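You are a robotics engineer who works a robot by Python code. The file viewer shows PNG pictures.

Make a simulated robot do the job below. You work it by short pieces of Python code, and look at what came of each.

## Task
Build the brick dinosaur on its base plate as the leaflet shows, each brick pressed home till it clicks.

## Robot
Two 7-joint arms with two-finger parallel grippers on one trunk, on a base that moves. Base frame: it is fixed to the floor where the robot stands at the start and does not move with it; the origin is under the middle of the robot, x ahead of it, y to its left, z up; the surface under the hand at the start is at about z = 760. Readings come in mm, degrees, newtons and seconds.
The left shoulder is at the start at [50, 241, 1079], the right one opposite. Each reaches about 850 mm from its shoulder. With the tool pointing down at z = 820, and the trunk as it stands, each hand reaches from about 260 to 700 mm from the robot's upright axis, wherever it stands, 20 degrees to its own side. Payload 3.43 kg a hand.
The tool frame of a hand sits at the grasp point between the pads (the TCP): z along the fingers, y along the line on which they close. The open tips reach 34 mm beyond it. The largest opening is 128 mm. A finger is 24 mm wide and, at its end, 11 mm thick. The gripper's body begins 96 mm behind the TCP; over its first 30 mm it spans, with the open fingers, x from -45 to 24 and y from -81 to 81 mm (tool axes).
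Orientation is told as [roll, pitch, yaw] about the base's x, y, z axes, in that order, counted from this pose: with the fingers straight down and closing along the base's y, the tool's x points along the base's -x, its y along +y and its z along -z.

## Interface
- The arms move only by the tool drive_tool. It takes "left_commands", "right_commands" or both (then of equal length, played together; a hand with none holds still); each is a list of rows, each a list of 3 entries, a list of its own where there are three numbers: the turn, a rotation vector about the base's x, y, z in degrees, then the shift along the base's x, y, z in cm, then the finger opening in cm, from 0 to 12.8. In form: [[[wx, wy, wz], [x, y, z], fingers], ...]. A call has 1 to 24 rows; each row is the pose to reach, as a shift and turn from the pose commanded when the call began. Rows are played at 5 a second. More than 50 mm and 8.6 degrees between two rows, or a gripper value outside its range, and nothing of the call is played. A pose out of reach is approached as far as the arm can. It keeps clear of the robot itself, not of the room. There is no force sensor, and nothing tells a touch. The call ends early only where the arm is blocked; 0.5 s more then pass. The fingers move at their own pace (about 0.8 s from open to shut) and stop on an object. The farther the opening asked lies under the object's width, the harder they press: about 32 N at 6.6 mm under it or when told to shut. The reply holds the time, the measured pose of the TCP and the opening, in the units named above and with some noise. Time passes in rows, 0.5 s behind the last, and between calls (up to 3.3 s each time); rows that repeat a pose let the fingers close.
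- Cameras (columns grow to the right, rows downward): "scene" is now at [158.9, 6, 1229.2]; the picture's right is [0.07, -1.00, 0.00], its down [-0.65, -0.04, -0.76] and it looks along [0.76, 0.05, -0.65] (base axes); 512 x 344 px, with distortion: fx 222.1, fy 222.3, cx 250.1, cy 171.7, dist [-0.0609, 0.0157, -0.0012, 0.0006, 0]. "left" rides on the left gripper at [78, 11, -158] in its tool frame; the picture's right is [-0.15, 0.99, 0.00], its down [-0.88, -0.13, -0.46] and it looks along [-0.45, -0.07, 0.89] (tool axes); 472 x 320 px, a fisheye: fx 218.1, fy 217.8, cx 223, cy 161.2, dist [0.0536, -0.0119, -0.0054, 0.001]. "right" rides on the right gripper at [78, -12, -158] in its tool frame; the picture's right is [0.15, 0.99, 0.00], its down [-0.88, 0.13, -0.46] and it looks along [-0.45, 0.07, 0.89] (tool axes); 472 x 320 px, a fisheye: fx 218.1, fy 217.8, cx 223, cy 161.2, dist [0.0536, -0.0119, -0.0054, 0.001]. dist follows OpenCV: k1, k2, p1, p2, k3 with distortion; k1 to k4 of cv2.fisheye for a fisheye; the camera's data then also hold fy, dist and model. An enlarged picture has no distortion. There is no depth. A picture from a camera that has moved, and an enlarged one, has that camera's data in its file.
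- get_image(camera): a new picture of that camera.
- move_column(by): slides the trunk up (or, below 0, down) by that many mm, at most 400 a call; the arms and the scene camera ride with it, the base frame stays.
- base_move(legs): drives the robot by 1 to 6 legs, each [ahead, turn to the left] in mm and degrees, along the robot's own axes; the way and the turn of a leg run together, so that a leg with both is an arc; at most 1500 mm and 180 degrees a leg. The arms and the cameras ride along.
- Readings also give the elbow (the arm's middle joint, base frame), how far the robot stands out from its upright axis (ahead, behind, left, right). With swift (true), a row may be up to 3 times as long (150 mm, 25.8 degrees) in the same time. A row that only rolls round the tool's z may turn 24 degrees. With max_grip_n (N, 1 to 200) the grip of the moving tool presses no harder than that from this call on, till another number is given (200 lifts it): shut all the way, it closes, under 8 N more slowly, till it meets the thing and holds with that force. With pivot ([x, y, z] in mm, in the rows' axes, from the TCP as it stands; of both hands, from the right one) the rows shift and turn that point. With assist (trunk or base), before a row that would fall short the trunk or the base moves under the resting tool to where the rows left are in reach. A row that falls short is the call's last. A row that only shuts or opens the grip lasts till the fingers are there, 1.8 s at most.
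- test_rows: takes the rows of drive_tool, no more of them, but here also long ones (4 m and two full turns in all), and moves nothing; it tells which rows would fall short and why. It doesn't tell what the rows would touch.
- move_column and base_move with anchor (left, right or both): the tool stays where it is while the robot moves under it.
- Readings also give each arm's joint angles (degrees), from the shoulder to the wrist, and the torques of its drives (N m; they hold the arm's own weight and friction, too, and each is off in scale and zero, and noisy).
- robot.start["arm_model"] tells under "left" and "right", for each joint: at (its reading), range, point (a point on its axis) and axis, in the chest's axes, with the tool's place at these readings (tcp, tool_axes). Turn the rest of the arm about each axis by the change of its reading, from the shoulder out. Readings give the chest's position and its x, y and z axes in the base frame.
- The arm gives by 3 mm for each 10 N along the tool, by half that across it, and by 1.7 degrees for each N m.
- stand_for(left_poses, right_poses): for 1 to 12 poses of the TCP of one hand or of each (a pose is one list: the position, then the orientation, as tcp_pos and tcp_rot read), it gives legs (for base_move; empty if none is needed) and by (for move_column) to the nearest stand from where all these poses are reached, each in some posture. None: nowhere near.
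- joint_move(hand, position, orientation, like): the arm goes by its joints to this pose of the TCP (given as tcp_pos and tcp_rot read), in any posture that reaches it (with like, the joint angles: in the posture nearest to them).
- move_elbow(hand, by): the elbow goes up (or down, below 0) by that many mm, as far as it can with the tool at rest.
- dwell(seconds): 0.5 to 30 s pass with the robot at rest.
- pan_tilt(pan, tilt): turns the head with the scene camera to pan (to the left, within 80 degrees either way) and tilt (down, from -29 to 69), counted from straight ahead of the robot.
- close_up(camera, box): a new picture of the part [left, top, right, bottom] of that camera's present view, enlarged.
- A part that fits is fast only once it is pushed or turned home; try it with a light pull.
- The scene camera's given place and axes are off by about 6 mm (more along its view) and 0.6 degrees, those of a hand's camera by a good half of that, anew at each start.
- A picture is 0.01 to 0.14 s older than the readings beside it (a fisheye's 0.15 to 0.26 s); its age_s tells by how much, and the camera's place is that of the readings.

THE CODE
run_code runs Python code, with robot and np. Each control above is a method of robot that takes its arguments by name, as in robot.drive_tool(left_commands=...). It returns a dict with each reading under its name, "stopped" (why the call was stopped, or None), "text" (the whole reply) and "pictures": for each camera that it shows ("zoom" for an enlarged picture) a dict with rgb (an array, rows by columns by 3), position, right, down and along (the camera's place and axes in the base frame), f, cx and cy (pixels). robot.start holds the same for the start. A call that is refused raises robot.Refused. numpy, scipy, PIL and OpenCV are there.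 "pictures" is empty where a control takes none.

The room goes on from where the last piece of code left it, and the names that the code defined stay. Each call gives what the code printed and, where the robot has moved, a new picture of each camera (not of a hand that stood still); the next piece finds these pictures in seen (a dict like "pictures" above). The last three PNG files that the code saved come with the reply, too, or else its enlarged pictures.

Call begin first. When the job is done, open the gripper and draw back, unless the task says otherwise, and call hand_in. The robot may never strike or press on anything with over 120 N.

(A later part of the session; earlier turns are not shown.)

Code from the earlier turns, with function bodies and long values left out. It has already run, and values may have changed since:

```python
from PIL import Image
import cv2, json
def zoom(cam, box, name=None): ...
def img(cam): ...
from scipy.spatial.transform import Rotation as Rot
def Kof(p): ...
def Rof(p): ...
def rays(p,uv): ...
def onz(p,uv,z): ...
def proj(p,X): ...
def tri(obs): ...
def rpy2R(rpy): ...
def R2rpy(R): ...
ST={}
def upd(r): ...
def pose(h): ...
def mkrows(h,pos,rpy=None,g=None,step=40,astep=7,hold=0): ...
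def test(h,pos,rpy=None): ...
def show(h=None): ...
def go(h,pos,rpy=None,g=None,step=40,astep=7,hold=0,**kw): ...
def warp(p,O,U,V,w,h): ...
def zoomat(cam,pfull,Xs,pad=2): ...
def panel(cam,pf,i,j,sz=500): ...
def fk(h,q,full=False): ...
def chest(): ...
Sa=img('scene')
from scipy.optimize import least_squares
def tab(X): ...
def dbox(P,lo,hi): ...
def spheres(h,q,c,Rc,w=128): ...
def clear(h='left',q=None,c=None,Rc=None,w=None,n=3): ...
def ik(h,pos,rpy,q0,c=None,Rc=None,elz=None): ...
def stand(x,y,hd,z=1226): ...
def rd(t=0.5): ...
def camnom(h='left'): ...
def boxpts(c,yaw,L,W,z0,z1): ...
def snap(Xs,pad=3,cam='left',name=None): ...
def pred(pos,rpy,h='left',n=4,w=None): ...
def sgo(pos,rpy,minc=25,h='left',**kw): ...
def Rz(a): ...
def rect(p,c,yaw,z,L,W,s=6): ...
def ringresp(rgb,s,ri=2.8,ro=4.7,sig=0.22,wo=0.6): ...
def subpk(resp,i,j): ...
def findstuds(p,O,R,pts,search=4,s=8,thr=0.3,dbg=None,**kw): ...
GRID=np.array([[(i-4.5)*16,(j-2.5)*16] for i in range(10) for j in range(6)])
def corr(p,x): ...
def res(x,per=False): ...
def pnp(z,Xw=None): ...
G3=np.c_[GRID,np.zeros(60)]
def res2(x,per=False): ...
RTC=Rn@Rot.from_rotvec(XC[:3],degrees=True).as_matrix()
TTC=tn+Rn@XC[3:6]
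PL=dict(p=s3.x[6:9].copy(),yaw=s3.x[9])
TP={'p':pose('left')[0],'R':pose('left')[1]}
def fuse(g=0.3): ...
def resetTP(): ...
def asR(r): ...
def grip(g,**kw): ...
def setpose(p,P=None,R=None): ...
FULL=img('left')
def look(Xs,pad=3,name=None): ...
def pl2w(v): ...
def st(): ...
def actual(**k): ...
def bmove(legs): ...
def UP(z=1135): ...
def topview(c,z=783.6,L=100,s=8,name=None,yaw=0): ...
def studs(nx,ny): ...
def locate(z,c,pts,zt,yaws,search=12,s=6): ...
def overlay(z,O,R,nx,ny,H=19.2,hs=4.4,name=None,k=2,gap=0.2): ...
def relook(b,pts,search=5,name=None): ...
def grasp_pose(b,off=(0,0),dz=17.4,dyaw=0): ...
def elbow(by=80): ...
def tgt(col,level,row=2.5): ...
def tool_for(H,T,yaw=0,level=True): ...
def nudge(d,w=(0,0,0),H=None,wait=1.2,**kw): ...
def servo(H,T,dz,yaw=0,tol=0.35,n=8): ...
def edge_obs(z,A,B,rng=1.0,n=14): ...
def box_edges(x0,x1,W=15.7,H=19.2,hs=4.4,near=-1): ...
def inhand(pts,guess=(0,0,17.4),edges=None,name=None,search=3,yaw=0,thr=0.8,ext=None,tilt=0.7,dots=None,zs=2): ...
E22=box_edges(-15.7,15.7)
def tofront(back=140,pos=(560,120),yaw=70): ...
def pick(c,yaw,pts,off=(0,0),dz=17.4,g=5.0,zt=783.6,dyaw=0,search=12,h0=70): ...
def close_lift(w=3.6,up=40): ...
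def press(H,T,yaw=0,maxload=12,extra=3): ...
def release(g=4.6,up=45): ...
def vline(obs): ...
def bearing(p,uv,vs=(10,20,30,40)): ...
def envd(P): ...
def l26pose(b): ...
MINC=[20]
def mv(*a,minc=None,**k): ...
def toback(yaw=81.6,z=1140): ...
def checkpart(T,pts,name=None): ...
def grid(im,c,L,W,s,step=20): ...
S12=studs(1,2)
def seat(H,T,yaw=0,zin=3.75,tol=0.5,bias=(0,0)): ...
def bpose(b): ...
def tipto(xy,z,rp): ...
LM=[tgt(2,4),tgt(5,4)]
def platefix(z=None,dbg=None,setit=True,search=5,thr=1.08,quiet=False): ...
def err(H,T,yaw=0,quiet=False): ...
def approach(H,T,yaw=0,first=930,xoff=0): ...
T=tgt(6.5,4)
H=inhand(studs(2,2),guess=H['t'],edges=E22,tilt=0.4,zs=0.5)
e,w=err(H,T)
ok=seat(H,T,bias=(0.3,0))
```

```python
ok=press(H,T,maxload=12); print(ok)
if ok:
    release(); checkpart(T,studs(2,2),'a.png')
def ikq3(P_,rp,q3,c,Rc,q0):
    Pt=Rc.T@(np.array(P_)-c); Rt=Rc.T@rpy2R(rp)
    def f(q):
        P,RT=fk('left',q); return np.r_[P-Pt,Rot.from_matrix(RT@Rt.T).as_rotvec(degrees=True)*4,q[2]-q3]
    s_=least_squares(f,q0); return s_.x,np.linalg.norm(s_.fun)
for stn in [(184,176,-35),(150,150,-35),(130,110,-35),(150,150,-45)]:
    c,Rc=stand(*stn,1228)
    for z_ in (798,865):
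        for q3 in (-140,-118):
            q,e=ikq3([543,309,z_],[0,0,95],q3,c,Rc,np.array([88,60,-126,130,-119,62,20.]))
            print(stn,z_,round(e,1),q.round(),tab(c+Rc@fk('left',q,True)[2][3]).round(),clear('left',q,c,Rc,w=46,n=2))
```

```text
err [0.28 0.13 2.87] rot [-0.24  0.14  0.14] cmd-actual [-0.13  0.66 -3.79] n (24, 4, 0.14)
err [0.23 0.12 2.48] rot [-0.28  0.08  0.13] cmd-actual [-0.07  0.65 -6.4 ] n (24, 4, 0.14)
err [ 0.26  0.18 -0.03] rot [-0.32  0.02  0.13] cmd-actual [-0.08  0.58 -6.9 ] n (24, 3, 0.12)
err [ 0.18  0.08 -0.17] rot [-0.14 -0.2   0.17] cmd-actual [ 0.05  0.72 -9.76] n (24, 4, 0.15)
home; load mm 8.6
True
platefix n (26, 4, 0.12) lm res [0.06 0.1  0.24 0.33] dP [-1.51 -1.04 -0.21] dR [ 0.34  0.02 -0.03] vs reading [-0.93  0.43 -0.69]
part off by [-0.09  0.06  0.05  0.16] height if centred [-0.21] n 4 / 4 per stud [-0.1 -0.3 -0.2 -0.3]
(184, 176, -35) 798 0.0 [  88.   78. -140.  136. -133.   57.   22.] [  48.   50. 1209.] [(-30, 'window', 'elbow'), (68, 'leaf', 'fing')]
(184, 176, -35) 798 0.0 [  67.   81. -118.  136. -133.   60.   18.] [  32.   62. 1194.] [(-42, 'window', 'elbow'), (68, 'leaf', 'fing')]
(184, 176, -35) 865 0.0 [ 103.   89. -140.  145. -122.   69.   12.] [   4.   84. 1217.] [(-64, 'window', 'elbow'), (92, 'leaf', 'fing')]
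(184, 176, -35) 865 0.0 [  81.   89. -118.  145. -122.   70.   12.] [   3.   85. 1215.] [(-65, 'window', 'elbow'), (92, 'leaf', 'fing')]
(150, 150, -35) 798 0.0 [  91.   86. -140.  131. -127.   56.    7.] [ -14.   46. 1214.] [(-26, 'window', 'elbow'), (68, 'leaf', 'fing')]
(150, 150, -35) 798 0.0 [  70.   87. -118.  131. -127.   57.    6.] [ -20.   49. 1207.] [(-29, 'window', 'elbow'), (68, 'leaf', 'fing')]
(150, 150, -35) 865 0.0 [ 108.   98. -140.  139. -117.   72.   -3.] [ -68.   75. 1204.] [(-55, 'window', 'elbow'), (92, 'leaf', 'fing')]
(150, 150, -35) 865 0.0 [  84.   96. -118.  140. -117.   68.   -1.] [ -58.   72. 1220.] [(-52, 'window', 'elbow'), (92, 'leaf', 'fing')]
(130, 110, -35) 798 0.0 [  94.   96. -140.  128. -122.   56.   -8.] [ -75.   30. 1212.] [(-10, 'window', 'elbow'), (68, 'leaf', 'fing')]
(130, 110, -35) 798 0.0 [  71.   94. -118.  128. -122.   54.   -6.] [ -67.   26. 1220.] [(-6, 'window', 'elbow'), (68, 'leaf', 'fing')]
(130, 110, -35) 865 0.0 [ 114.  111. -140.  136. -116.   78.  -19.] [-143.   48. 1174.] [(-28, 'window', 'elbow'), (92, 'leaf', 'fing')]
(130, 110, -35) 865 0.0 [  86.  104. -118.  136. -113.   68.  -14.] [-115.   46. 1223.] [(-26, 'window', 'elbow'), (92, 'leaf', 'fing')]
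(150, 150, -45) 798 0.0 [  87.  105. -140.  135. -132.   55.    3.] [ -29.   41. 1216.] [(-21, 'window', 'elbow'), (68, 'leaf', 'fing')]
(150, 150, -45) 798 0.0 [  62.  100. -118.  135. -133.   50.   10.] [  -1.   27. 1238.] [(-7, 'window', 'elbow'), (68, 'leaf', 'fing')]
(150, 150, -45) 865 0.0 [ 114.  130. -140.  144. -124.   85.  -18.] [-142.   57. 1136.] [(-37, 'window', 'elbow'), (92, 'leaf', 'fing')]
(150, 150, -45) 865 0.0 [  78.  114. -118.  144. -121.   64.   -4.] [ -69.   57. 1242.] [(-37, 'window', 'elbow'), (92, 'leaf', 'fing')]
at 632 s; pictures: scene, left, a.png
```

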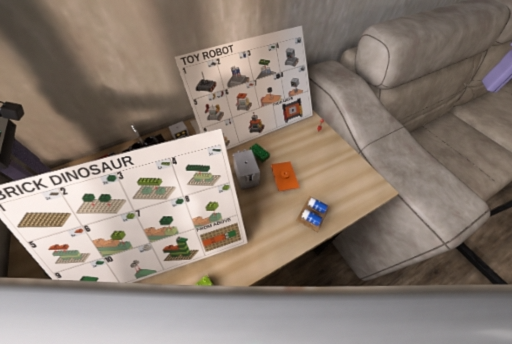

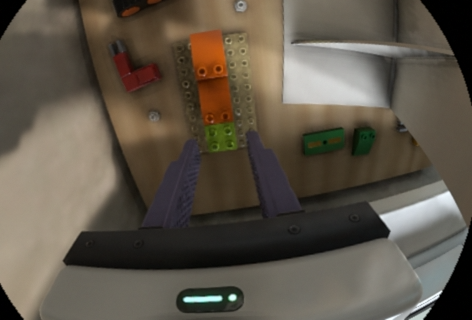

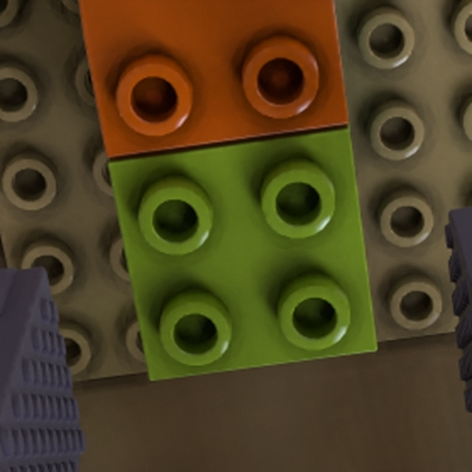

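```python
zS=look(boxpts([770,370],0,200,140,760,790),name='a.png')
bS=locate(zS,(750,358),S12,783,np.arange(240,290,2),search=18); print(bS)
for stn in [(60,120,-7),(0,100,-7),(60,60,-15),(50,20,-15),(100,0,-20),(0,0,-7)]:
    c,Rc=stand(*stn,1228)
    for z_ in (798,900,1135):
        for q3 in (-140,-105):
            q,e=ikq3([543,309 if z_<1000 else 200,z_],[0,0,95],q3,c,Rc,np.array([88,60,-126,100,-100,62,0.]))
            print(stn,z_,round(e,1),q.round(),tab(c+Rc@fk('left',q,True)[2][3]).round(),clear('left',q,c,Rc,w=46,n=1))
```

```text
{'sc': array([1.26, 0.07], dtype=float32), 'p': array([735.68, 361.48, 783.  ]), 'yaw': 276.0, 'rms': 0.0, 'free': array([735.68, 361.48, 276.  , 783.  ])}
(60, 120, -7) 798 0.0 [  98.   34. -140.   93.  -84.   44.  -25.] [-121.  -36. 1248.] [(56, 'window', 'elbow')]
(60, 120, -7) 798 0.0 [  75.   45. -105.   93. -103.   65.  -26.] [-161.    8. 1163.] [(12, 'window', 'elbow')]
(60, 120, -7) 900 0.0 [ 113.   38. -140.  102.  -76.   53.  -27.] [-147.  -17. 1312.] [(37, 'window', 'elbow')]
(60, 120, -7) 900 0.0 [  89.   49. -105.  102.  -94.   74.  -25.] [-169.   25. 1218.] [(-5, 'window', 'elbow')]
(60, 120, -7) 1135 0.0 [ 142.   17. -140.   91.  -37.   70.  -37.] [-190. -120. 1457.] [(140, 'window', 'elbow')]
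(60, 120, -7) 1135 0.0 [ 120.   30. -105.   91.  -65.   90.  -20.] [-141.  -57. 1360.] [(77, 'window', 'elbow')]
(0, 100, -7) 798 0.0 [  95.   31. -140.   77.  -70.   46.  -42.] [-168.  -79. 1238.] [(68, 'leaf', 'fing')]
(0, 100, -7) 798 0.0 [  76.   40. -105.   77.  -95.   65.  -39.] [-201.  -39. 1164.] [(59, 'window', 'elbow')]
(0, 100, -7) 900 0.0 [ 110.   35. -140.   86.  -67.   55.  -42.] [-190.  -59. 1302.] [(79, 'window', 'elbow')]
(0, 100, -7) 900 0.0 [  89.   45. -105.   86.  -90.   74.  -37.] [-210.  -19. 1218.] [(39, 'window', 'elbow')]
(0, 100, -7) 1135 0.0 [ 135.   17. -140.   77.  -39.   76.  -45.] [-218. -149. 1430.] [(169, 'window', 'elbow')]
(0, 100, -7) 1135 0.0 [ 116.   28. -105.   77.  -67.   93.  -32.] [-185.  -97. 1347.] [(117, 'window', 'elbow')]
(60, 60, -15) 798 0.0 [  99.   58. -140.  101.  -94.   47.  -28.] [-135.  -38. 1239.] [(58, 'window', 'elbow')]
(60, 60, -15) 798 0.0 [  73.   66. -105.  101. -104.   62.  -31.] [-170.  -14. 1181.] [(34, 'window', 'elbow')]
(60, 60, -15) 900 0.0 [ 116.   65. -140.  110.  -88.   62.  -31.] [-174.  -12. 1276.] [(32, 'window', 'elbow')]
(60, 60, -15) 900 0.0 [  88.   72. -105.  110.  -96.   74.  -31.] [-191.    3. 1219.] [(17, 'window', 'elbow')]
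(60, 60, -15) 1135 0.0 [ 147.   42. -140.  104.  -53.   78.  -30.] [-176.  -92. 1421.] [(112, 'window', 'elbow')]
(60, 60, -15) 1135 0.0 [ 122.   53. -105.  104.  -69.   96.  -20.] [-139.  -58. 1332.] [(78, 'window', 'elbow')]
(50, 20, -15) 798 0.0 [  99.   63. -140.   97.  -91.   48.  -37.] [-159.  -62. 1236.] [(68, 'leaf', 'fing')]
(50, 20, -15) 798 0.0 [  73.   69. -105.   97. -101.   60.  -39.] [-191.  -44. 1186.] [(64, 'window', 'elbow')]
(50, 20, -15) 900 0.0 [ 117.   71. -140.  106.  -88.   64.  -39.] [-201.  -37. 1266.] [(57, 'window', 'elbow')]
(50, 20, -15) 900 0.0 [  88.   76. -105.  106.  -95.   74.  -39.] [-215.  -27. 1220.] [(47, 'window', 'elbow')]
(50, 20, -15) 1135 0.0 [ 147.   48. -140.  103.  -57.   82.  -34.] [-191. -104. 1401.] [(124, 'window', 'elbow')]
(50, 20, -15) 1135 0.0 [ 122.   58. -105.  103.  -71.   99.  -26.] [-161.  -78. 1320.] [(98, 'window', 'elbow')]
(100, 0, -20) 798 0.0 [ 100.   83. -140.  110. -105.   52.  -34.] [-159.  -42. 1221.] [(62, 'window', 'elbow')]
(100, 0, -20) 798 0.0 [  68.   85. -105.  110. -107.   56.  -35.] [-171.  -39. 1206.] [(59, 'window', 'elbow')]
(100, 0, -20) 900 0.0 [ 124.   97. -140.  120. -101.   78.  -39.] [-220.  -25. 1201.] [(45, 'window', 'elbow')]
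(100, 0, -20) 900 0.0 [  86.   95. -105.  120.  -99.   74.  -39.] [-213.  -26. 1223.] [(46, 'window', 'elbow')]
(100, 0, -20) 1135 0.0 [ 158.   68. -140.  119.  -64.   94.  -24.] [-154.  -68. 1342.] [(88, 'window', 'elbow')]
(100, 0, -20) 1135 0.0 [ 129.   74. -105.  119.  -70.  105.  -19.] [-130.  -63. 1289.] [(83, 'window', 'elbow')]
(0, 0, -7) 798 0.0 [  95.   43. -140.   75.  -70.   47.  -55.] [-193. -124. 1234.] [(68, 'leaf', 'fing')]
(0, 0, -7) 798 0.0 [  76.   51. -105.   75.  -92.   63.  -52.] [-227.  -95. 1172.] [(68, 'leaf', 'fing')]
(0, 0, -7) 900 0.0 [ 110.   48. -140.   84.  -70.   58.  -53.] [-221. -102. 1289.] [(109, 'leaf', 'fing')]
(0, 0, -7) 900 0.0 [  89.   57. -105.   84.  -89.   74.  -50.] [-243.  -76. 1219.] [(96, 'window', 'elbow')]
(0, 0, -7) 1135 0.0 [ 137.   32. -140.   82.  -48.   79.  -50.] [-234. -172. 1415.] [(192, 'window', 'elbow')]
(0, 0, -7) 1135 0.0 [ 117.   42. -105.   82.  -71.   96.  -40.] [-210. -131. 1333.] [(151, 'window', 'elbow')]
at 632 s; pictures: a.png
```

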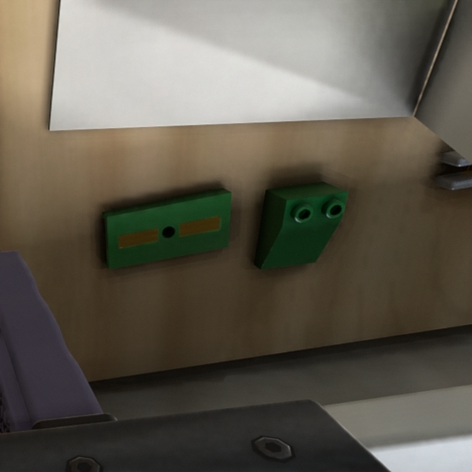

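```python
c_=onz(zS,[(303,214),(335,209)],783); print(c_)
bS=locate(zS,c_.mean(0)[:2],S12,783,np.arange(240,290,2),search=5); print(bS)
print('door',onz(zS,[(233,193),(226,247),(106,213)],768),'leaflet BL',onz(zS,[(414,117),(50,130)],762))
f=bS['p']; tip=np.array([f[0],f[1],763])+Rz(bS['yaw'])@[-14,0,0]
for stn in [(299,98,-35),(299,60,-20),(250,50,-15),(200,40,-15),(200,0,-15),(280,0,-15)]:
    c,Rc=stand(*stn,1228)
    for rp in ([0,0,bS['yaw']],[0,-8,bS['yaw']]):
        for q3 in (-140,-115):
            q,e=ikq3(tip-34*rpy2R(rp)[:,2],rp,q3,c,Rc,np.array([88,60,-126,100,-100,62,140.]))
            print(stn,rp[1],round(e,1),q.round(),clear('left',q,c,Rc,w=42,n=3))
```

```text
[[728.03 360.56 783.  ]
 [711.92 362.43 783.  ]]
{'sc': array([1.25, 1.26], dtype=float32), 'p': array([719.79, 361.76, 783.  ]), 'yaw': 261.99, 'rms': 0.01, 'free': array([720.02, 361.57, 261.96, 783.34])}
door [[755.65 345.24 768.  ]
 [760.16 377.51 768.  ]
 [823.99 337.06 768.  ]] leaflet BL [[660.31 332.21 762.  ]
 [845.38 284.27 762.  ]]
(299, 98, -35) 0 0.0 [ 101.  115. -140.  122. -118.   60.  134.] [(-44, 'window', 'elbow'), (12, 'leaf', 'body'), (38, 'sill', 'body')]
(299, 98, -35) 0 0.0 [  65.  105. -115.  122. -115.   46.  143.] [(-34, 'window', 'elbow'), (12, 'leaf', 'body'), (38, 'sill', 'body')]
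(299, 98, -35) -8 0.0 [ 134.  146. -140.  118. -123.   88.  105.] [(20, 'sill', 'body'), (20, 'window', 'elbow'), (31, 'leaf', 'body')]
(299, 98, -35) -8 0.0 [  64.  108. -115.  118. -100.   38.  126.] [(-38, 'window', 'elbow'), (20, 'sill', 'body'), (31, 'leaf', 'body')]
(299, 60, -20) 0 0.0 [ 100.   88. -140.  114. -108.   53.  134.] [(-29, 'window', 'elbow'), (12, 'leaf', 'body'), (38, 'sill', 'body')]
(299, 60, -20) 0 0.0 [  75.   88. -115.  114. -109.   54.  133.] [(-30, 'window', 'elbow'), (12, 'leaf', 'body'), (38, 'sill', 'body')]
(299, 60, -20) -8 0.0 [ 101.   92. -140.  109.  -97.   49.  119.] [(-35, 'window', 'elbow'), (20, 'sill', 'body'), (31, 'leaf', 'body')]
(299, 60, -20) -8 0.0 [  75.   91. -115.  109.  -96.   48.  119.] [(-35, 'window', 'elbow'), (20, 'sill', 'body'), (31, 'leaf', 'body')]
(250, 50, -15) 0 0.0 [  99.   71. -140.  100.  -94.   49.  126.] [(4, 'window', 'elbow'), (12, 'leaf', 'body'), (38, 'sill', 'body')]
(250, 50, -15) 0 0.0 [  80.   75. -115.  100. -100.   56.  125.] [(-5, 'window', 'elbow'), (12, 'leaf', 'body'), (38, 'sill', 'body')]
(250, 50, -15) -8 0.0 [  99.   74. -140.   95.  -81.   45.  111.] [(-4, 'window', 'elbow'), (20, 'sill', 'body'), (31, 'leaf', 'body')]
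(250, 50, -15) -8 0.0 [  79.   78. -115.   95.  -88.   52.  112.] [(-11, 'window', 'elbow'), (20, 'sill', 'body'), (31, 'leaf', 'body')]
(200, 40, -15) 0 0.0 [  98.   64. -140.   87.  -83.   48.  116.] [(12, 'leaf', 'body'), (38, 'sill', 'body'), (41, 'window', 'elbow')]
(200, 40, -15) 0 0.0 [  81.   69. -115.   87.  -92.   56.  117.] [(12, 'leaf', 'body'), (27, 'window', 'elbow'), (38, 'sill', 'body')]
(200, 40, -15) -8 0.0 [  97.   66. -140.   82.  -68.   46.  100.] [(20, 'sill', 'body'), (31, 'leaf', 'body'), (34, 'window', 'elbow')]
(200, 40, -15) -8 0.0 [  80.   71. -115.   82.  -79.   53.  103.] [(20, 'sill', 'body'), (22, 'window', 'elbow'), (31, 'leaf', 'body')]
(200, 0, -15) 0 0.0 [  98.   67. -140.   84.  -80.   48.  108.] [(12, 'leaf', 'body'), (38, 'sill', 'body'), (65, 'wallL', 'cam')]
(200, 0, -15) 0 0.0 [  81.   72. -115.   84.  -89.   56.  109.] [(12, 'leaf', 'body'), (38, 'sill', 'body'), (58, 'window', 'elbow')]
(200, 0, -15) -8 0.0 [  97.   69. -140.   78.  -65.   47.   92.] [(20, 'sill', 'body'), (31, 'leaf', 'body'), (44, 'wallL', 'cam')]
(200, 0, -15) -8 0.0 [  80.   73. -115.   78.  -76.   54.   95.] [(20, 'sill', 'body'), (31, 'leaf', 'body'), (44, 'wallL', 'cam')]
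(280, 0, -15) 0 0.0 [ 101.   82. -140.  102.  -98.   51.  119.] [(12, 'leaf', 'body'), (25, 'window', 'elbow'), (38, 'sill', 'body')]
(280, 0, -15) 0 0.0 [  78.   84. -115.  102. -100.   55.  119.] [(12, 'leaf', 'body'), (23, 'window', 'elbow'), (38, 'sill', 'body')]
(280, 0, -15) -8 0.0 [ 101.   84. -140.   97.  -84.   48.  104.] [(20, 'sill', 'body'), (22, 'window', 'elbow'), (31, 'leaf', 'body')]
(280, 0, -15) -8 0.0 [  78.   86. -115.   97.  -86.   51.  104.] [(20, 'sill', 'body'), (20, 'window', 'elbow'), (31, 'leaf', 'body')]
at 632 s; pictures: none, as the robot has not moved
```

```python
def rf(x,y,z): b=np.array(ST['robot x, y, heading']); return Rz(b[2])@[x,y,z]+[b[0],b[1],0]
def hd(): return ST['robot x, y, heading'][2]
def turnclear(dh,ahead=0):
    c,Rc=chest(); b=np.array(ST['robot x, y, heading']); out=[]
    for s_ in np.linspace(0,1,7):
        out.append(clear('left',None,c,Rz(dh*s_)@Rc,n=1)[0])
    R2=Rz(dh)@Rc
    for s_ in np.linspace(0,1,5): out.append(clear('left',None,c+R2[:,0]*ahead*s_,R2,n=1)[0])
    return min(out)
def goto(x,y,back=False,endh=None):
    b=np.array(ST['robot x, y, heading']); d=np.array([x,y])-b[:2]; h=np.degrees(np.arctan2(*( -d[::-1] if back else d[::-1]))); L=float(np.linalg.norm(d))*(-1 if back else 1)
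    m=turnclear(h-b[2],L); print('turn',round(h-b[2],1),'drive',round(L),m)
    if m[0]<30: raise Exception('base move too near')
    bmove([[0,float(h-b[2])],[L,0]])
    if endh is not None:
        m=turnclear(endh-hd()); print(m)
        if m[0]<30: raise Exception('turn too near')
        bmove([[0,float(endh-hd())]])
mv(([925,240,1000],None),([925,230,1140],None)); mv((rf(450,-40,1150),[0,0,hd()+90]),fz=0.7); elbow(100); st(); show('right')
goto(20,20,back=True,endh=-12)
mv(([520,180,1140],[0,0,95]),([540,290,960],None),fz=0.7); st()
```

```text
elbow [587.6, 97.5, 1439.2] [143.3, -11.4, -136.7, 69.7, -17.7, 76.3, -44.1] [(129, 'leaf', 'fing'), (272, 'window', 'upper'), (319, 'back', 'body')]
TP [ 642.5  -194.1  1148.81] [-0.   -0.21 55.  ] w 45.7 q [143.3, -11.4, -136.7, 69.7, -17.7, 76.3, -44.1] [(129, 'leaf', 'fing'), (272, 'window', 'upper'), (319, 'back', 'body')]
right [388.6, -416.7, 1205.2] [-0.1, 0.1, -49.6] w 128.0 q [138.8, 66.6, -105.6, 101.1, -64.7, 115.1, -127.8] el [120.8, -411.0, 1307.6]
t 639.5 base [295.9, 96.3, -35.0] chest [294.8, 98.0, 1205.0] stopped None
turn 50.5 drive -286 (76, 'leaf', 'fing')
base [25.  22.4 15.1] [(251, 'leaf', 'fing'), (314, 'window', 'elbow'), (356, 'sill', 'upper')]
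(215, 'leaf', 'fing')
base [ 24.1  23.4 -11.9] [(221, 'leaf', 'fing'), (334, 'window', 'upper'), (360, 'sill', 'upper')]
TP [540.7  288.18 958.88] [ 0.    0.   94.86] w 45.7 q [115.1, 62.7, -124.3, 100.3, -80.8, 76.7, -40.3] [(70, 'window', 'elbow'), (136, 'leaf', 'fing'), (160, 'sill', 'fing')]
at 652 s; pictures: scene, right, left
```

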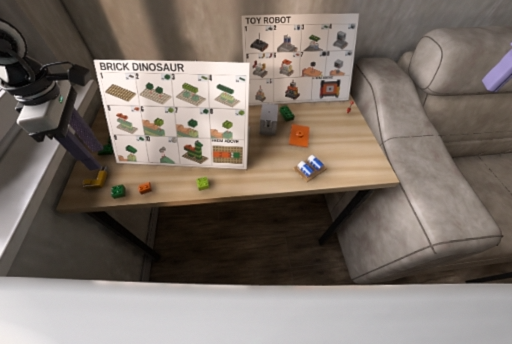

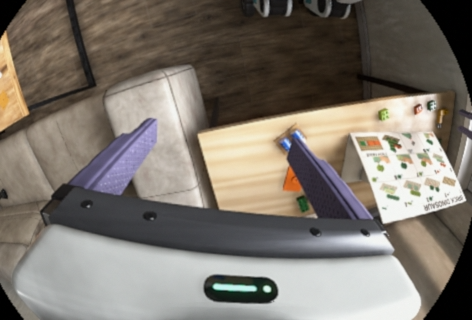

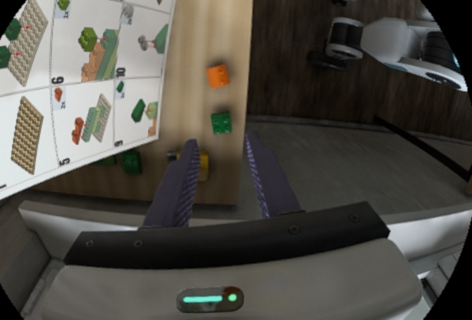

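```python
def raisecol():
    up=ST['trunk travel left (down, up)'][1]
    if up>6:
        c0=ST['chest position'][2]; upd(robot.move_column(by=float(up-2))); rd(1); TP['p']=TP['p']+[0,0,ST['chest position'][2]-c0]; fuse(0.7); print('column raised',up)
b=pick((543.4,309.5),95.8,studs(2,2),dz=14,g=4.8,search=8); st()
close_lift(); H=inhand(studs(2,2),guess=(0,0,14),edges=E22,tilt=0.4,name='a.png')
mv(([535,270,960],None),([520,150,1145],None)); mv((rf(450,-20,1150),[0,0,hd()+90]),fz=0.7); raisecol(); st()
goto(297,97,endh=-35); st()
```

```text
found [544.76 309.01  95.5  782.9 ] 1.27
brick [544.93 309.48  95.29 782.59] sc 1.27
brick [546.24 309.7   95.05 781.5 ] sc 1.26
left over [ 1.31  0.22 -1.09]
brick [546.6  310.14  95.08 781.4 ] sc 1.26
left over [ 0.36  0.44 -0.1 ]
TP [546.24 309.7  795.5 ] [ 0.    0.   95.29] w 47.8 q [91.3, 58.7, -124.6, 89.7, -89.0, 56.6, -42.0] [(66, 'leaf', 'fing'), (85, 'window', 'elbow'), (90, 'sill', 'body')]
w 30.9
in hand [-0.71  0.1  14.77 -0.03 -0.31 -0.07] sc min 1.21 n 4 edge res [-0.01  0.02 -0.06 -0.03  0.11  0.11] w 30.9
column raised 25.0
TP [ 461.59  -88.64 1172.26] [-0.18  0.   78.03] w 30.9 q [119.8, 5.4, -97.9, 74.1, -60.3, 93.7, -22.6] [(234, 'leaf', 'fing'), (334, 'window', 'upper'), (375, 'sill', 'upper')]
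turn 27.0 drive 283 (99, 'leaf', 'fing')
base [295.9  95.6  15.1] [(100, 'leaf', 'fing'), (102, 'window', 'elbow'), (256, 'wallL', 'body')]
(99, 'leaf', 'fing')
base [298.   95.3 -34.9] [(129, 'leaf', 'fing'), (275, 'window', 'upper'), (305, 'back', 'body')]
TP [ 657.2  -177.84 1172.46] [-0.12 -0.05 55.36] w 30.9 q [119.8, 5.4, -98.0, 74.1, -60.3, 93.7, -22.1] [(129, 'leaf', 'fing'), (275, 'window', 'upper'), (305, 'back', 'body')]
at 680 s; pictures: scene, right, left, a.png
```

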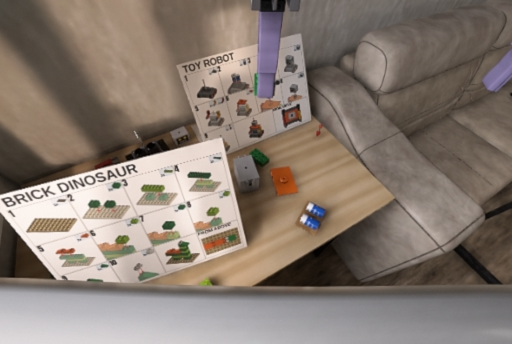

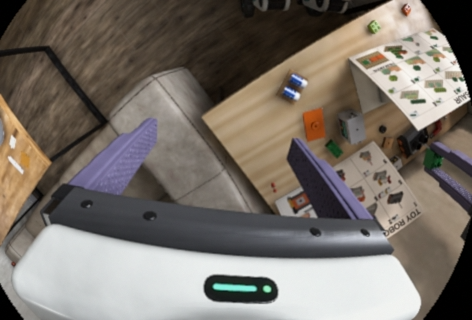

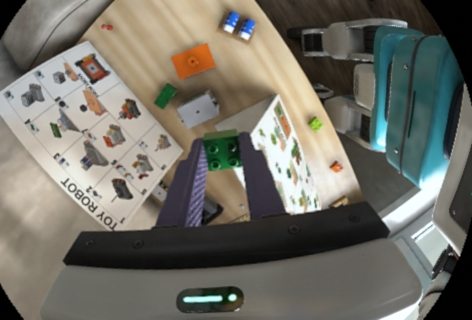

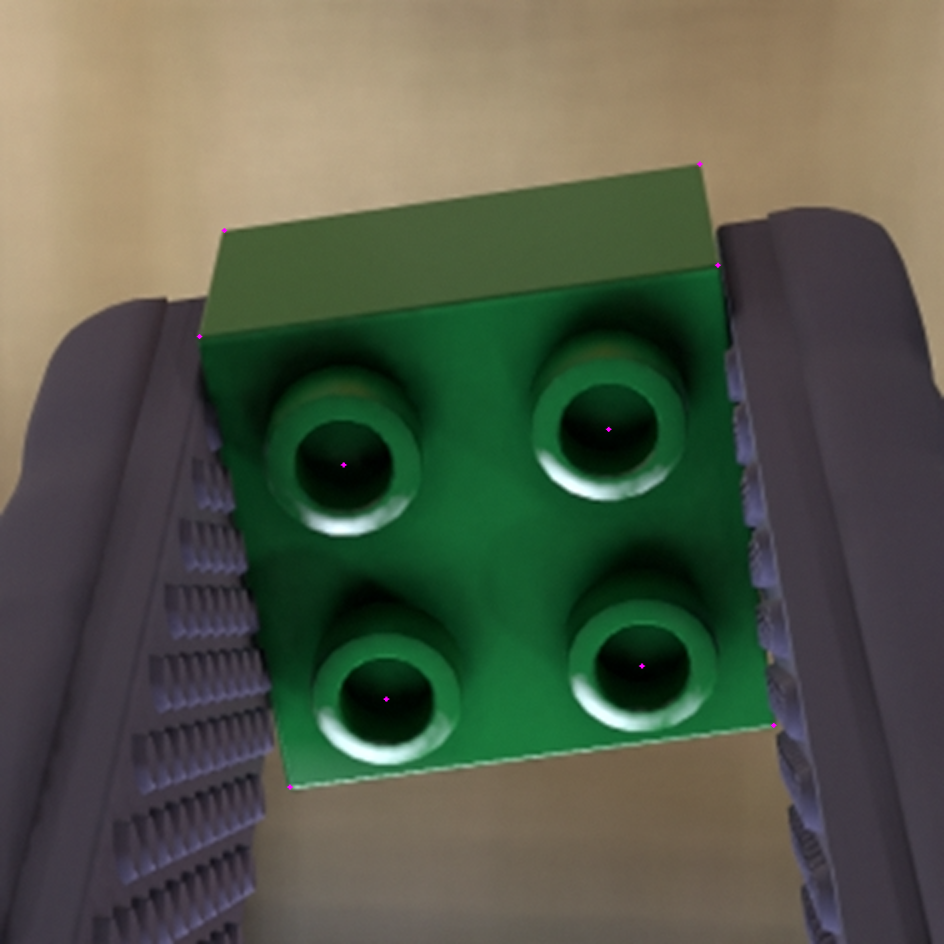

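```python
mv(([800,50,1150],[0,0,81.6]),([930,220,1140],None),([935,240,1020],None),fz=0.7); st()
T=tgt(6.5,5); approach(H,T,first=960,xoff=1)
H2=inhand(studs(2,2),guess=H['t'],edges=E22,tilt=0.4,zs=0.3)
ok=seat(H,T); print(ok)
if ok: ok=press(H,T,maxload=12)
if ok: release(); checkpart(T,studs(2,2),'a.png')
```

```text
TP [ 936.82  241.19 1020.35] [-0.07 -0.07 81.6 ] w 30.9 q [115.4, 74.1, -116.2, 89.3, -83.4, 88.4, -50.2] [(50, 'window', 'elbow'), (86, 'back', 'body'), (92, 'leaf', 'body')]
elbow [709.4, 464.7, 1267.6] [127.0, 76.1, -141.3, 88.9, -80.8, 74.8, -55.9] [(38, 'window', 'elbow'), (46, 'leaf', 'body'), (90, 'back', 'body')]
platefix n (28, 4, 0.12) lm res [0.1  0.12 0.19 0.23] dP [ 0.31 -1.33 -0.58] dR [-0.01 -0.03 -0.19] vs reading [ 0.59 -1.62 -0.48]
platefix n (27, 4, 0.13) lm res [0.13 0.08 0.3  0.27] dP [-0.32  0.32  0.56] dR [-0.2   0.01  0.07] vs reading [-0.88 -1.22 -0.31]
platefix n (25, 2, 0.11) lm res [0.1  0.04 0.83 0.85] dP [-0.47 -0.16  0.36] dR [0.52 0.16 0.07] vs reading [-0.54 -0.09 -0.22]
TP [934.06 281.81 894.98] [ 0.2  -0.19 81.6 ] w 30.9 q [111.6, 74.8, -135.2, 87.1, -82.8, 66.4, -55.1] [(38, 'leaf', 'body'), (47, 'window', 'elbow'), (93, 'back', 'body')]
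in hand [-0.66  0.16 14.76  0.02 -0.27 -0.07] sc min 1.16 n 4 edge res [-0.51 -0.32  0.03  0.03 -0.02  0.01] w 30.9
err [ 0.91  0.51 14.35] rot [ 0.22 -0.5   0.07] cmd-actual [-0.01 -0.01  0.02] n (25, 2, 0.11)
err [ 0.12 -0.09  7.39] rot [-0.02  0.19  0.07] cmd-actual [-0.14  0.08 -0.28] n (25, 4, 0.13)
err [-0.83  0.34  7.34] rot [-0.01  0.16  0.07] cmd-actual [ 0.75 -0.3  -0.88] n (25, 2, 0.11)
err [-1.    0.04  5.48] rot [0.01 0.17 0.06] cmd-actual [ 1.42 -0.2   0.36] n (25, 2, 0.11)
err [-0.17 -0.48  5.46] rot [0.06 0.14 0.06] cmd-actual [1.19 0.32 0.87] n (25, 2, 0.12)
err [0.29 0.44 5.48] rot [-0.01  0.18  0.07] cmd-actual [ 0.82 -0.34  1.36] n (25, 2, 0.12)
err [-0.24 -0.53  6.37] rot [0.05 0.14 0.07] cmd-actual [1.19 0.39 0.96] n (25, 2, 0.12)
err [0.19 0.39 6.39] rot [-0.01  0.18  0.06] cmd-actual [ 0.89 -0.23  0.9 ] n (25, 3, 0.13)
err [ 0.48 -0.02  2.86] rot [0.02 0.19 0.12] cmd-actual [0.6  0.19 1.23] n (25, 2, 0.11)
True
err [0.44 0.06 2.67] rot [-0.18  0.12  0.1 ] cmd-actual [ 0.65  0.05 -1.58] n (25, 2, 0.11)
err [ 0.39 -0.02  2.43] rot [-0.08  0.02  0.11] cmd-actual [ 0.73  0.17 -4.33] n (25, 4, 0.14)
err [ 0.35 -0.08 -0.5 ] rot [ 0.03 -0.07  0.13] cmd-actual [ 0.8   0.25 -4.4 ] n (25, 2, 0.12)
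err [ 0.34 -0.07 -0.52] rot [ 0.   -0.07  0.13] cmd-actual [ 0.8   0.23 -7.38] n (25, 2, 0.12)
home; load mm 8.3
platefix n (29, 4, 0.15) lm res [0.07 0.13 0.59 0.56] dP [-0.22  1.37  0.15] dR [-0.3  -0.21  0.04] vs reading [-0.82 -0.11 -0.65]
part off by [-0.11  0.05  0.27  0.17] height if centred [-0.04] n 4 / 4 per stud [ 0.1 -0.2  0.  -0.1]
at 718 s; pictures: scene, left, a.png
```

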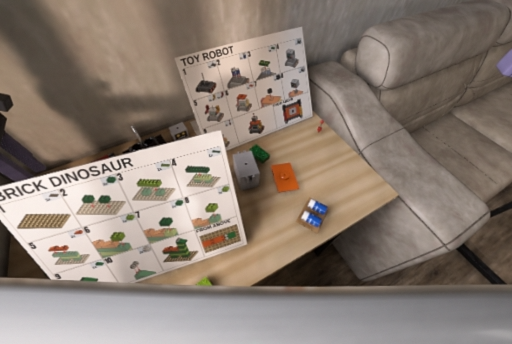

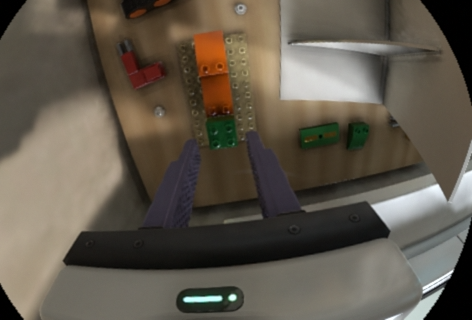

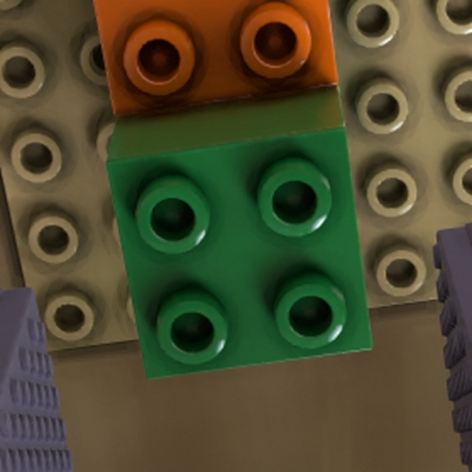

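```python
mv(([935,245,1000],None)); tofront(120,pos=(545,60),yaw=90)
b=pick((525.7,63.5),96,studs(2,2),dz=14,g=4.8,search=8); st()
close_lift(); H=inhand(studs(2,2),guess=(0,0,14),edges=E22,tilt=0.4,name='a.png')
toback(); st()
```

```text
base [197.5 158.3 -34.8] [(89, 'window', 'elbow'), (121, 'leaf', 'fing'), (240, 'wallL', 'elbow')]
found [526.92  62.8   96.05 783.49] 1.26
brick [527.11  62.65  95.91 783.43] sc 1.24
brick [525.52  63.52  96.26 783.4 ] sc 1.22
left over [-1.59  0.87 -0.03]
brick [524.78  63.86  96.26 783.24] sc 1.23
left over [-0.74  0.34 -0.15]
TP [525.52  63.52 797.4 ] [ 0.    0.   95.91] w 47.8 q [91.5, 23.6, -128.1, 116.1, -107.3, 56.2, 47.8] [(21, 'leaf', 'fing'), (218, 'window', 'upper'), (277, 'wallL', 'elbow')]
w 30.9
in hand [-0.6   0.07 14.49 -0.02 -0.25 -0.28] sc min 1.21 n 4 edge res [ 0.05  0.11 -0.04 -0.04  0.08  0.08] w 30.9
column raised 21.0
big reading difference [ 3.64 -5.11  0.24] [-0.13 -0.04  0.07]
base [292.7  96.3 -35.3] [(88, 'leaf', 'fing'), (142, 'window', 'elbow'), (166, 'wallL', 'elbow')]
TP [ 930.56  226.71 1140.84] [-0.14 -0.21 81.74] w 30.9 q [122.6, 69.0, -105.8, 83.8, -80.5, 106.1, -48.4] [(69, 'window', 'elbow'), (91, 'back', 'body'), (120, 'leaf', 'fing')]
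at 749 s; pictures: scene, right, left, a.png
```

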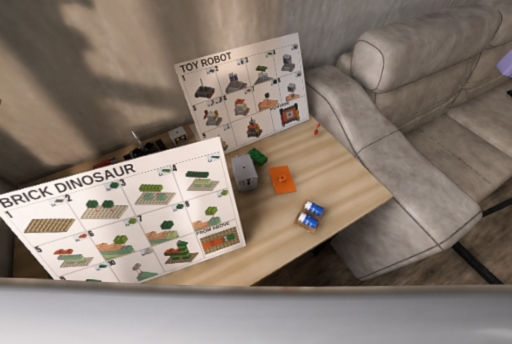

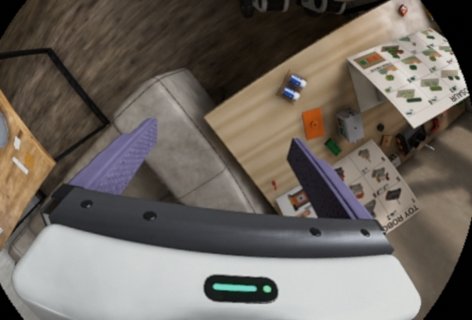

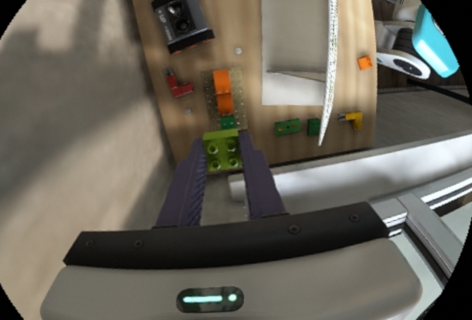

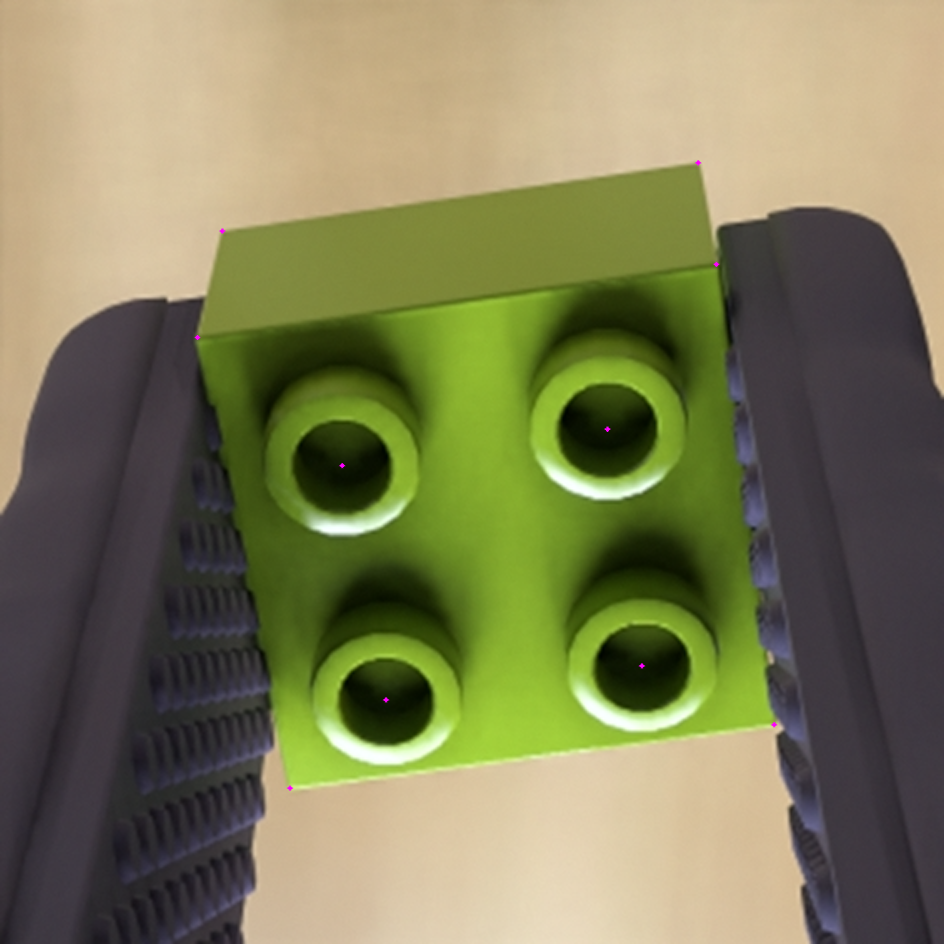

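```python
mv(([935,240,1030],None),fz=0.7)
T=tgt(6.5,6); approach(H,T,first=975)
H2=inhand(studs(2,2),guess=H['t'],edges=E22,tilt=0.4,zs=0.3)
ok=seat(H,T); print(ok)
if ok: ok=press(H,T,maxload=12)
if ok: release(); checkpart(T,studs(2,2),'a.png')
st()
```

```text
elbow [707.9, 465.5, 1266.3] [126.7, 77.1, -138.0, 88.5, -81.4, 78.4, -56.5] [(38, 'window', 'elbow'), (54, 'leaf', 'body'), (89, 'back', 'body')]
platefix n (30, 4, 0.13) lm res [0.12 0.12 0.42 0.41] dP [-0.56  0.11 -1.19] dR [-0.12  0.05 -0.05] vs reading [-0.42  0.15 -0.93]
platefix n (27, 4, 0.13) lm res [0.11 0.11 0.51 0.49] dP [ 0.5  -0.36  2.46] dR [-0.3  -0.06  0.19] vs reading [-2.02 -0.08 -0.49]
platefix n (27, 4, 0.17) lm res [0.06 0.12 0.69 0.44] dP [-0.47  0.77 -0.84] dR [ 0.39  0.05 -0.31] vs reading [-0.89  1.24 -0.09]
TP [933.91 281.84 912.71] [ 0.09 -0.13 81.01] w 30.9 q [113.7, 76.9, -132.9, 88.1, -83.9, 70.8, -55.6] [(37, 'leaf', 'body'), (41, 'window', 'elbow'), (93, 'back', 'body')]
in hand [-0.4   0.15 14.35 -0.02 -0.42 -0.25] sc min 1.12 n 4 edge res [-0.5  -0.47  0.09  0.09 -0.17 -0.17] w 30.9
err [ 0.76  0.54 12.9 ] rot [ 0.11 -0.37 -0.31] cmd-actual [0.02 0.06 0.26] n (27, 4, 0.17)
err [0.27 0.3  6.57] rot [0.35 0.07 0.18] cmd-actual [-0.22 -0.12  0.65] n (25, 4, 0.16)
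err [ 0.06 -0.67  3.42] rot [0.34 0.06 0.18] cmd-actual [-0.02  0.85  0.43] n (25, 2, 0.12)
True
err [ 0.42 -0.18  2.64] rot [-0.03  0.05  0.25] cmd-actual [-0.37  0.26 -1.79] n (25, 4, 0.17)
err [ 0.36 -0.18  2.36] rot [-0.11 -0.02  0.26] cmd-actual [-0.29  0.24 -4.51] n (25, 4, 0.16)
err [ 0.31 -0.17 -0.24] rot [-0.05 -0.09  0.26] cmd-actual [-0.22  0.25 -4.91] n (25, 2, 0.11)
err [ 0.23 -0.26 -0.32] rot [ 0.08 -0.24  0.25] cmd-actual [-0.11  0.37 -7.82] n (25, 2, 0.11)
home; load mm 8.5
platefix n (29, 4, 0.13) lm res [0.12 0.1  0.55 0.47] dP [-0.17 -0.38  1.13] dR [-0.09 -0.06  0.4 ] vs reading [0.13 0.77 0.9 ]
part off by [-0.2  -0.06  0.6   0.18] height if centred [0.1] n 4 / 4 per stud [ 0.2 -0.1  0.2  0.1]
TP [934.15 280.79 945.68] [ 0.02  0.17 81.59] w 45.8 q [111.6, 79.4, -123.4, 89.3, -85.8, 78.0, -55.0] [(34, 'window', 'elbow'), (39, 'leaf', 'body'), (93, 'back', 'body')]
at 774 s; pictures: scene, left, a.png
```

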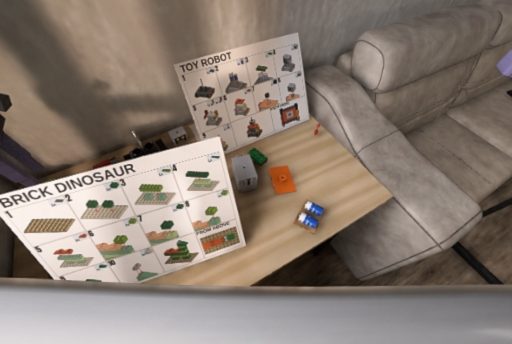

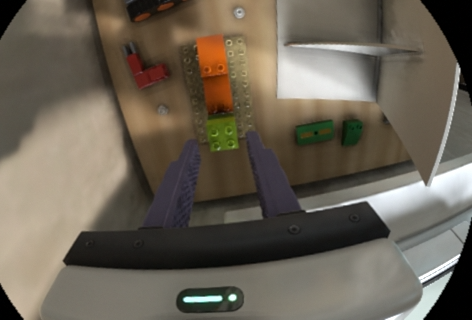

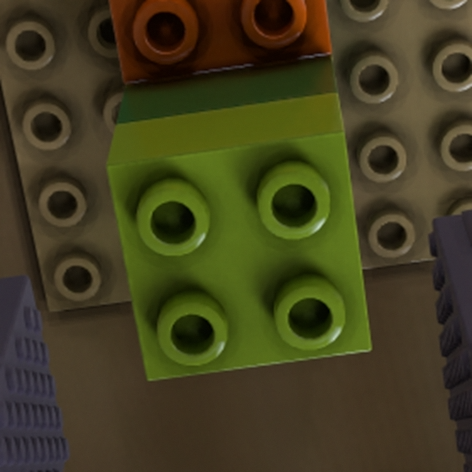

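```python
mv(([935,245,1010],None),([925,230,1140],None)); mv((rf(450,-20,1150),[0,0,hd()+90]),fz=0.7); raisecol(); st()
goto(100,42,back=True); goto(200,-12,endh=-15)
mv(([640,100,1150],[0,0,130]),([680,250,1150],[0,0,200]),([715,340,1140],[0,-4,262]),fz=0.7); elbow(100); st()
```

```text
TP [ 648.4  -179.6  1147.69] [ 0.07 -0.21 54.77] w 45.8 q [118.3, 5.4, -99.4, 76.9, -61.2, 90.9, -20.8] [(116, 'leaf', 'fing'), (276, 'window', 'upper'), (315, 'back', 'body')]
turn 51.0 drive -200 (74, 'leaf', 'fing')
base [108.2  42.4  16.3] [(170, 'window', 'elbow'), (199, 'leaf', 'fing'), (355, 'sill', 'upper')]
turn -47.0 drive 107 (153, 'leaf', 'fing')
base [199.3 -12.7 -29.7] [(195, 'leaf', 'fing'), (377, 'back', 'body'), (380, 'leaf2', 'fing')]
(101, 'leaf', 'fing')
base [203.8 -12.1 -16. ] [(102, 'leaf', 'fing'), (344, 'back', 'body'), (346, 'leaf2', 'fing')]
elbow [443.8, 476.1, 1312.8] [158.1, 73.4, -145.1, 91.5, -70.1, 100.0, 109.9] [(59, 'window', 'elbow'), (98, 'leaf', 'fing'), (182, 'wallL', 'body')]
TP [ 713.53  342.59 1140.42] [  0.    -4.14 -97.65] w 45.8 q [158.1, 73.4, -145.1, 91.5, -70.1, 100.0, 109.9] [(59, 'window', 'elbow'), (98, 'leaf', 'fing'), (182, 'wallL', 'body')]
at 799 s; pictures: scene, right, left
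```

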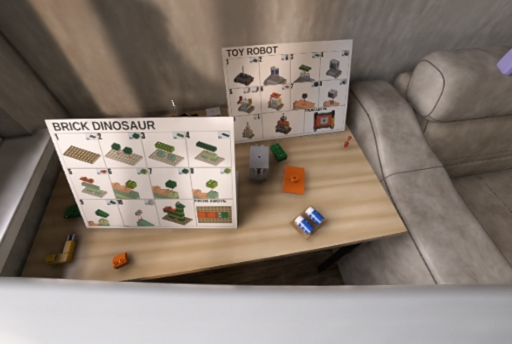

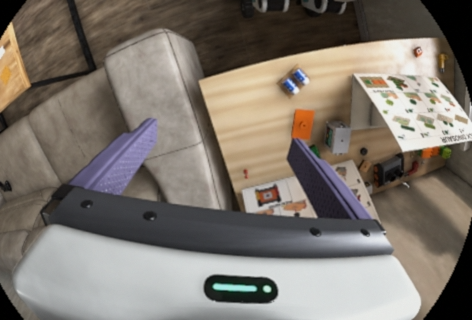

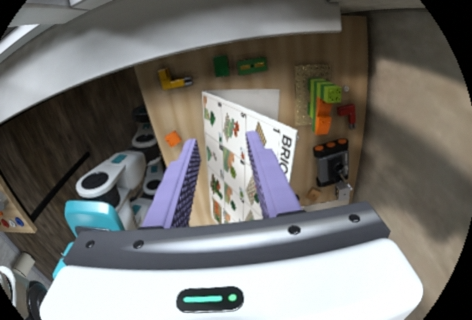

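```python
robot.pan_tilt(pan=70,tilt=5); Sw=img('scene')
im=cv2.resize(Sw['rgb'],None,fx=2,fy=2,interpolation=cv2.INTER_CUBIC); Image.fromarray(im).save('a.png')
Image.fromarray(cv2.resize(Sa['rgb'][0:130,160:300],None,fx=6,fy=6,interpolation=cv2.INTER_CUBIC)).save('b.png')
for uv in [(215,33),(226,95)]:
    print(bearing(Sa,[uv],vs=(50,70,90,107)))
```

```text
[[ -41. 1360.  -29. 1359.  -18. 1358.   -8. 1358.]]
[[ -20. 1209.   -8. 1203.    5. 1196.   16. 1190.]]
at 801 s; pictures: scene, a.png, b.png
```

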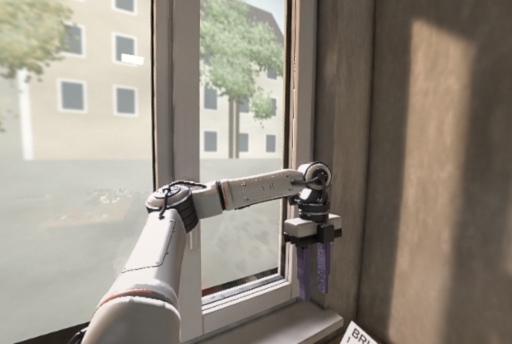

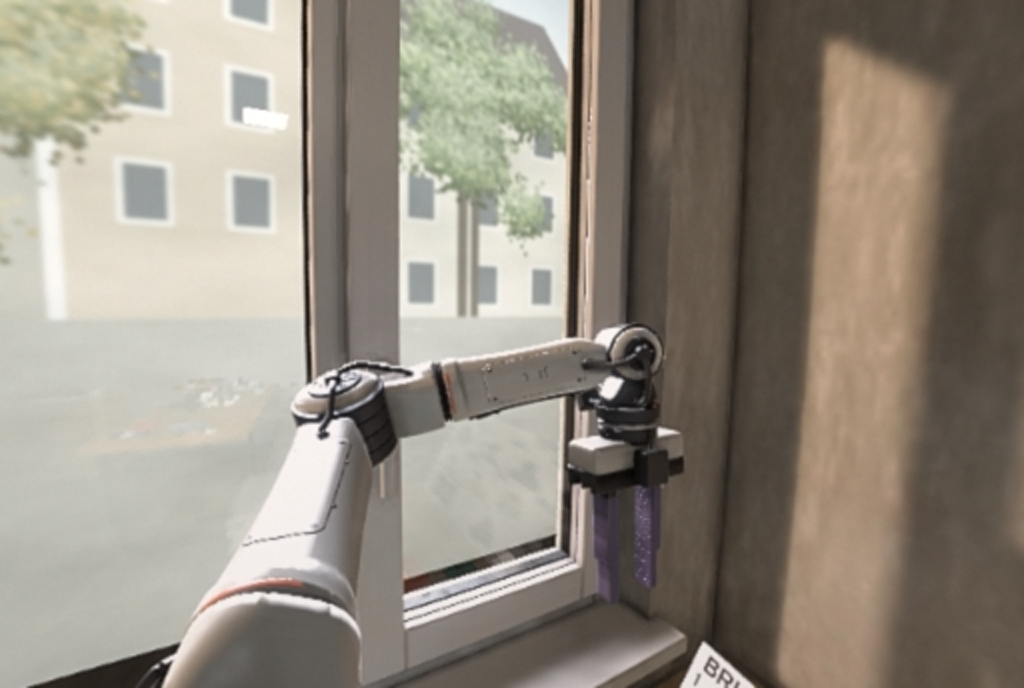

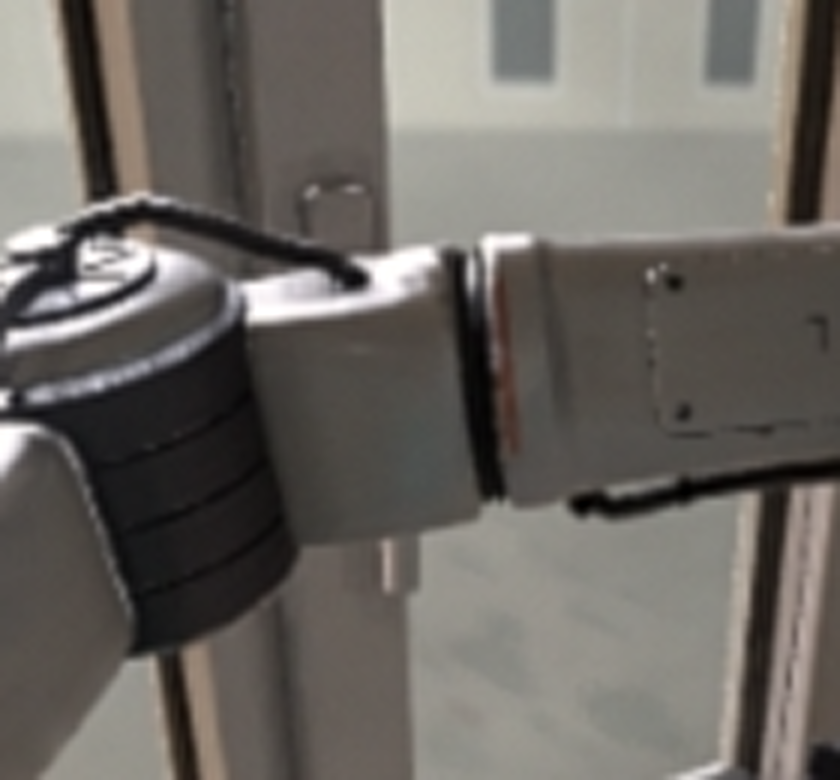

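```python
X,e=tri([(Sa,(226.3,98)),(Sw,(193,249))]); print(tab(X),e)
print(bearing(Sw,[(193,249)],vs=(50,70,90,107)))
_envd2=envd
def envd(P):
    d=_envd2(P); d['handle']=dbox(tab(P),[-35,52,1190],[5,120,1365]); return d
robot.pan_tilt(pan=50,tilt=40)
print(clear(n=4))
for z_ in (1060,980):
    mv(([722,372,z_],[0,-4,262]),fz=0.5,minc=12); elbow(60); st()
```

```text
[ -42.79   13.39 1214.12] [np.float64(0.39939980050308804), np.float64(0.3993998005029956)]
[[ -34. 1198.  -29. 1189.  -24. 1180.  -20. 1172.]]
[(45, 'handle', 'elbow'), (59, 'window', 'elbow'), (98, 'leaf', 'fing'), (182, 'wallL', 'body')]
elbow [440.8, 490.3, 1256.9] [145.6, 82.5, -138.5, 93.2, -79.7, 95.1, 106.1] [(39, 'handle', 'elbow'), (47, 'window', 'elbow'), (72, 'leaf', 'fing')]
TP [ 719.85  371.05 1059.9 ] [  0.15  -3.95 -98.05] w 45.8 q [145.6, 82.5, -138.5, 93.2, -79.7, 95.1, 106.1] [(39, 'handle', 'elbow'), (47, 'window', 'elbow'), (72, 'leaf', 'fing')]
elbow [445.9, 489.1, 1247.8] [129.8, 83.1, -135.7, 93.1, -82.2, 82.9, 105.1] [(36, 'handle', 'elbow'), (47, 'leaf', 'fing'), (47, 'window', 'elbow')]
TP [722.15 371.35 980.05] [ -0.15  -3.9  -98.05] w 45.8 q [129.8, 83.1, -135.7, 93.1, -82.2, 82.9, 105.1] [(36, 'handle', 'elbow'), (47, 'leaf', 'fing'), (47, 'window', 'elbow')]
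at 806 s; pictures: scene, left
```

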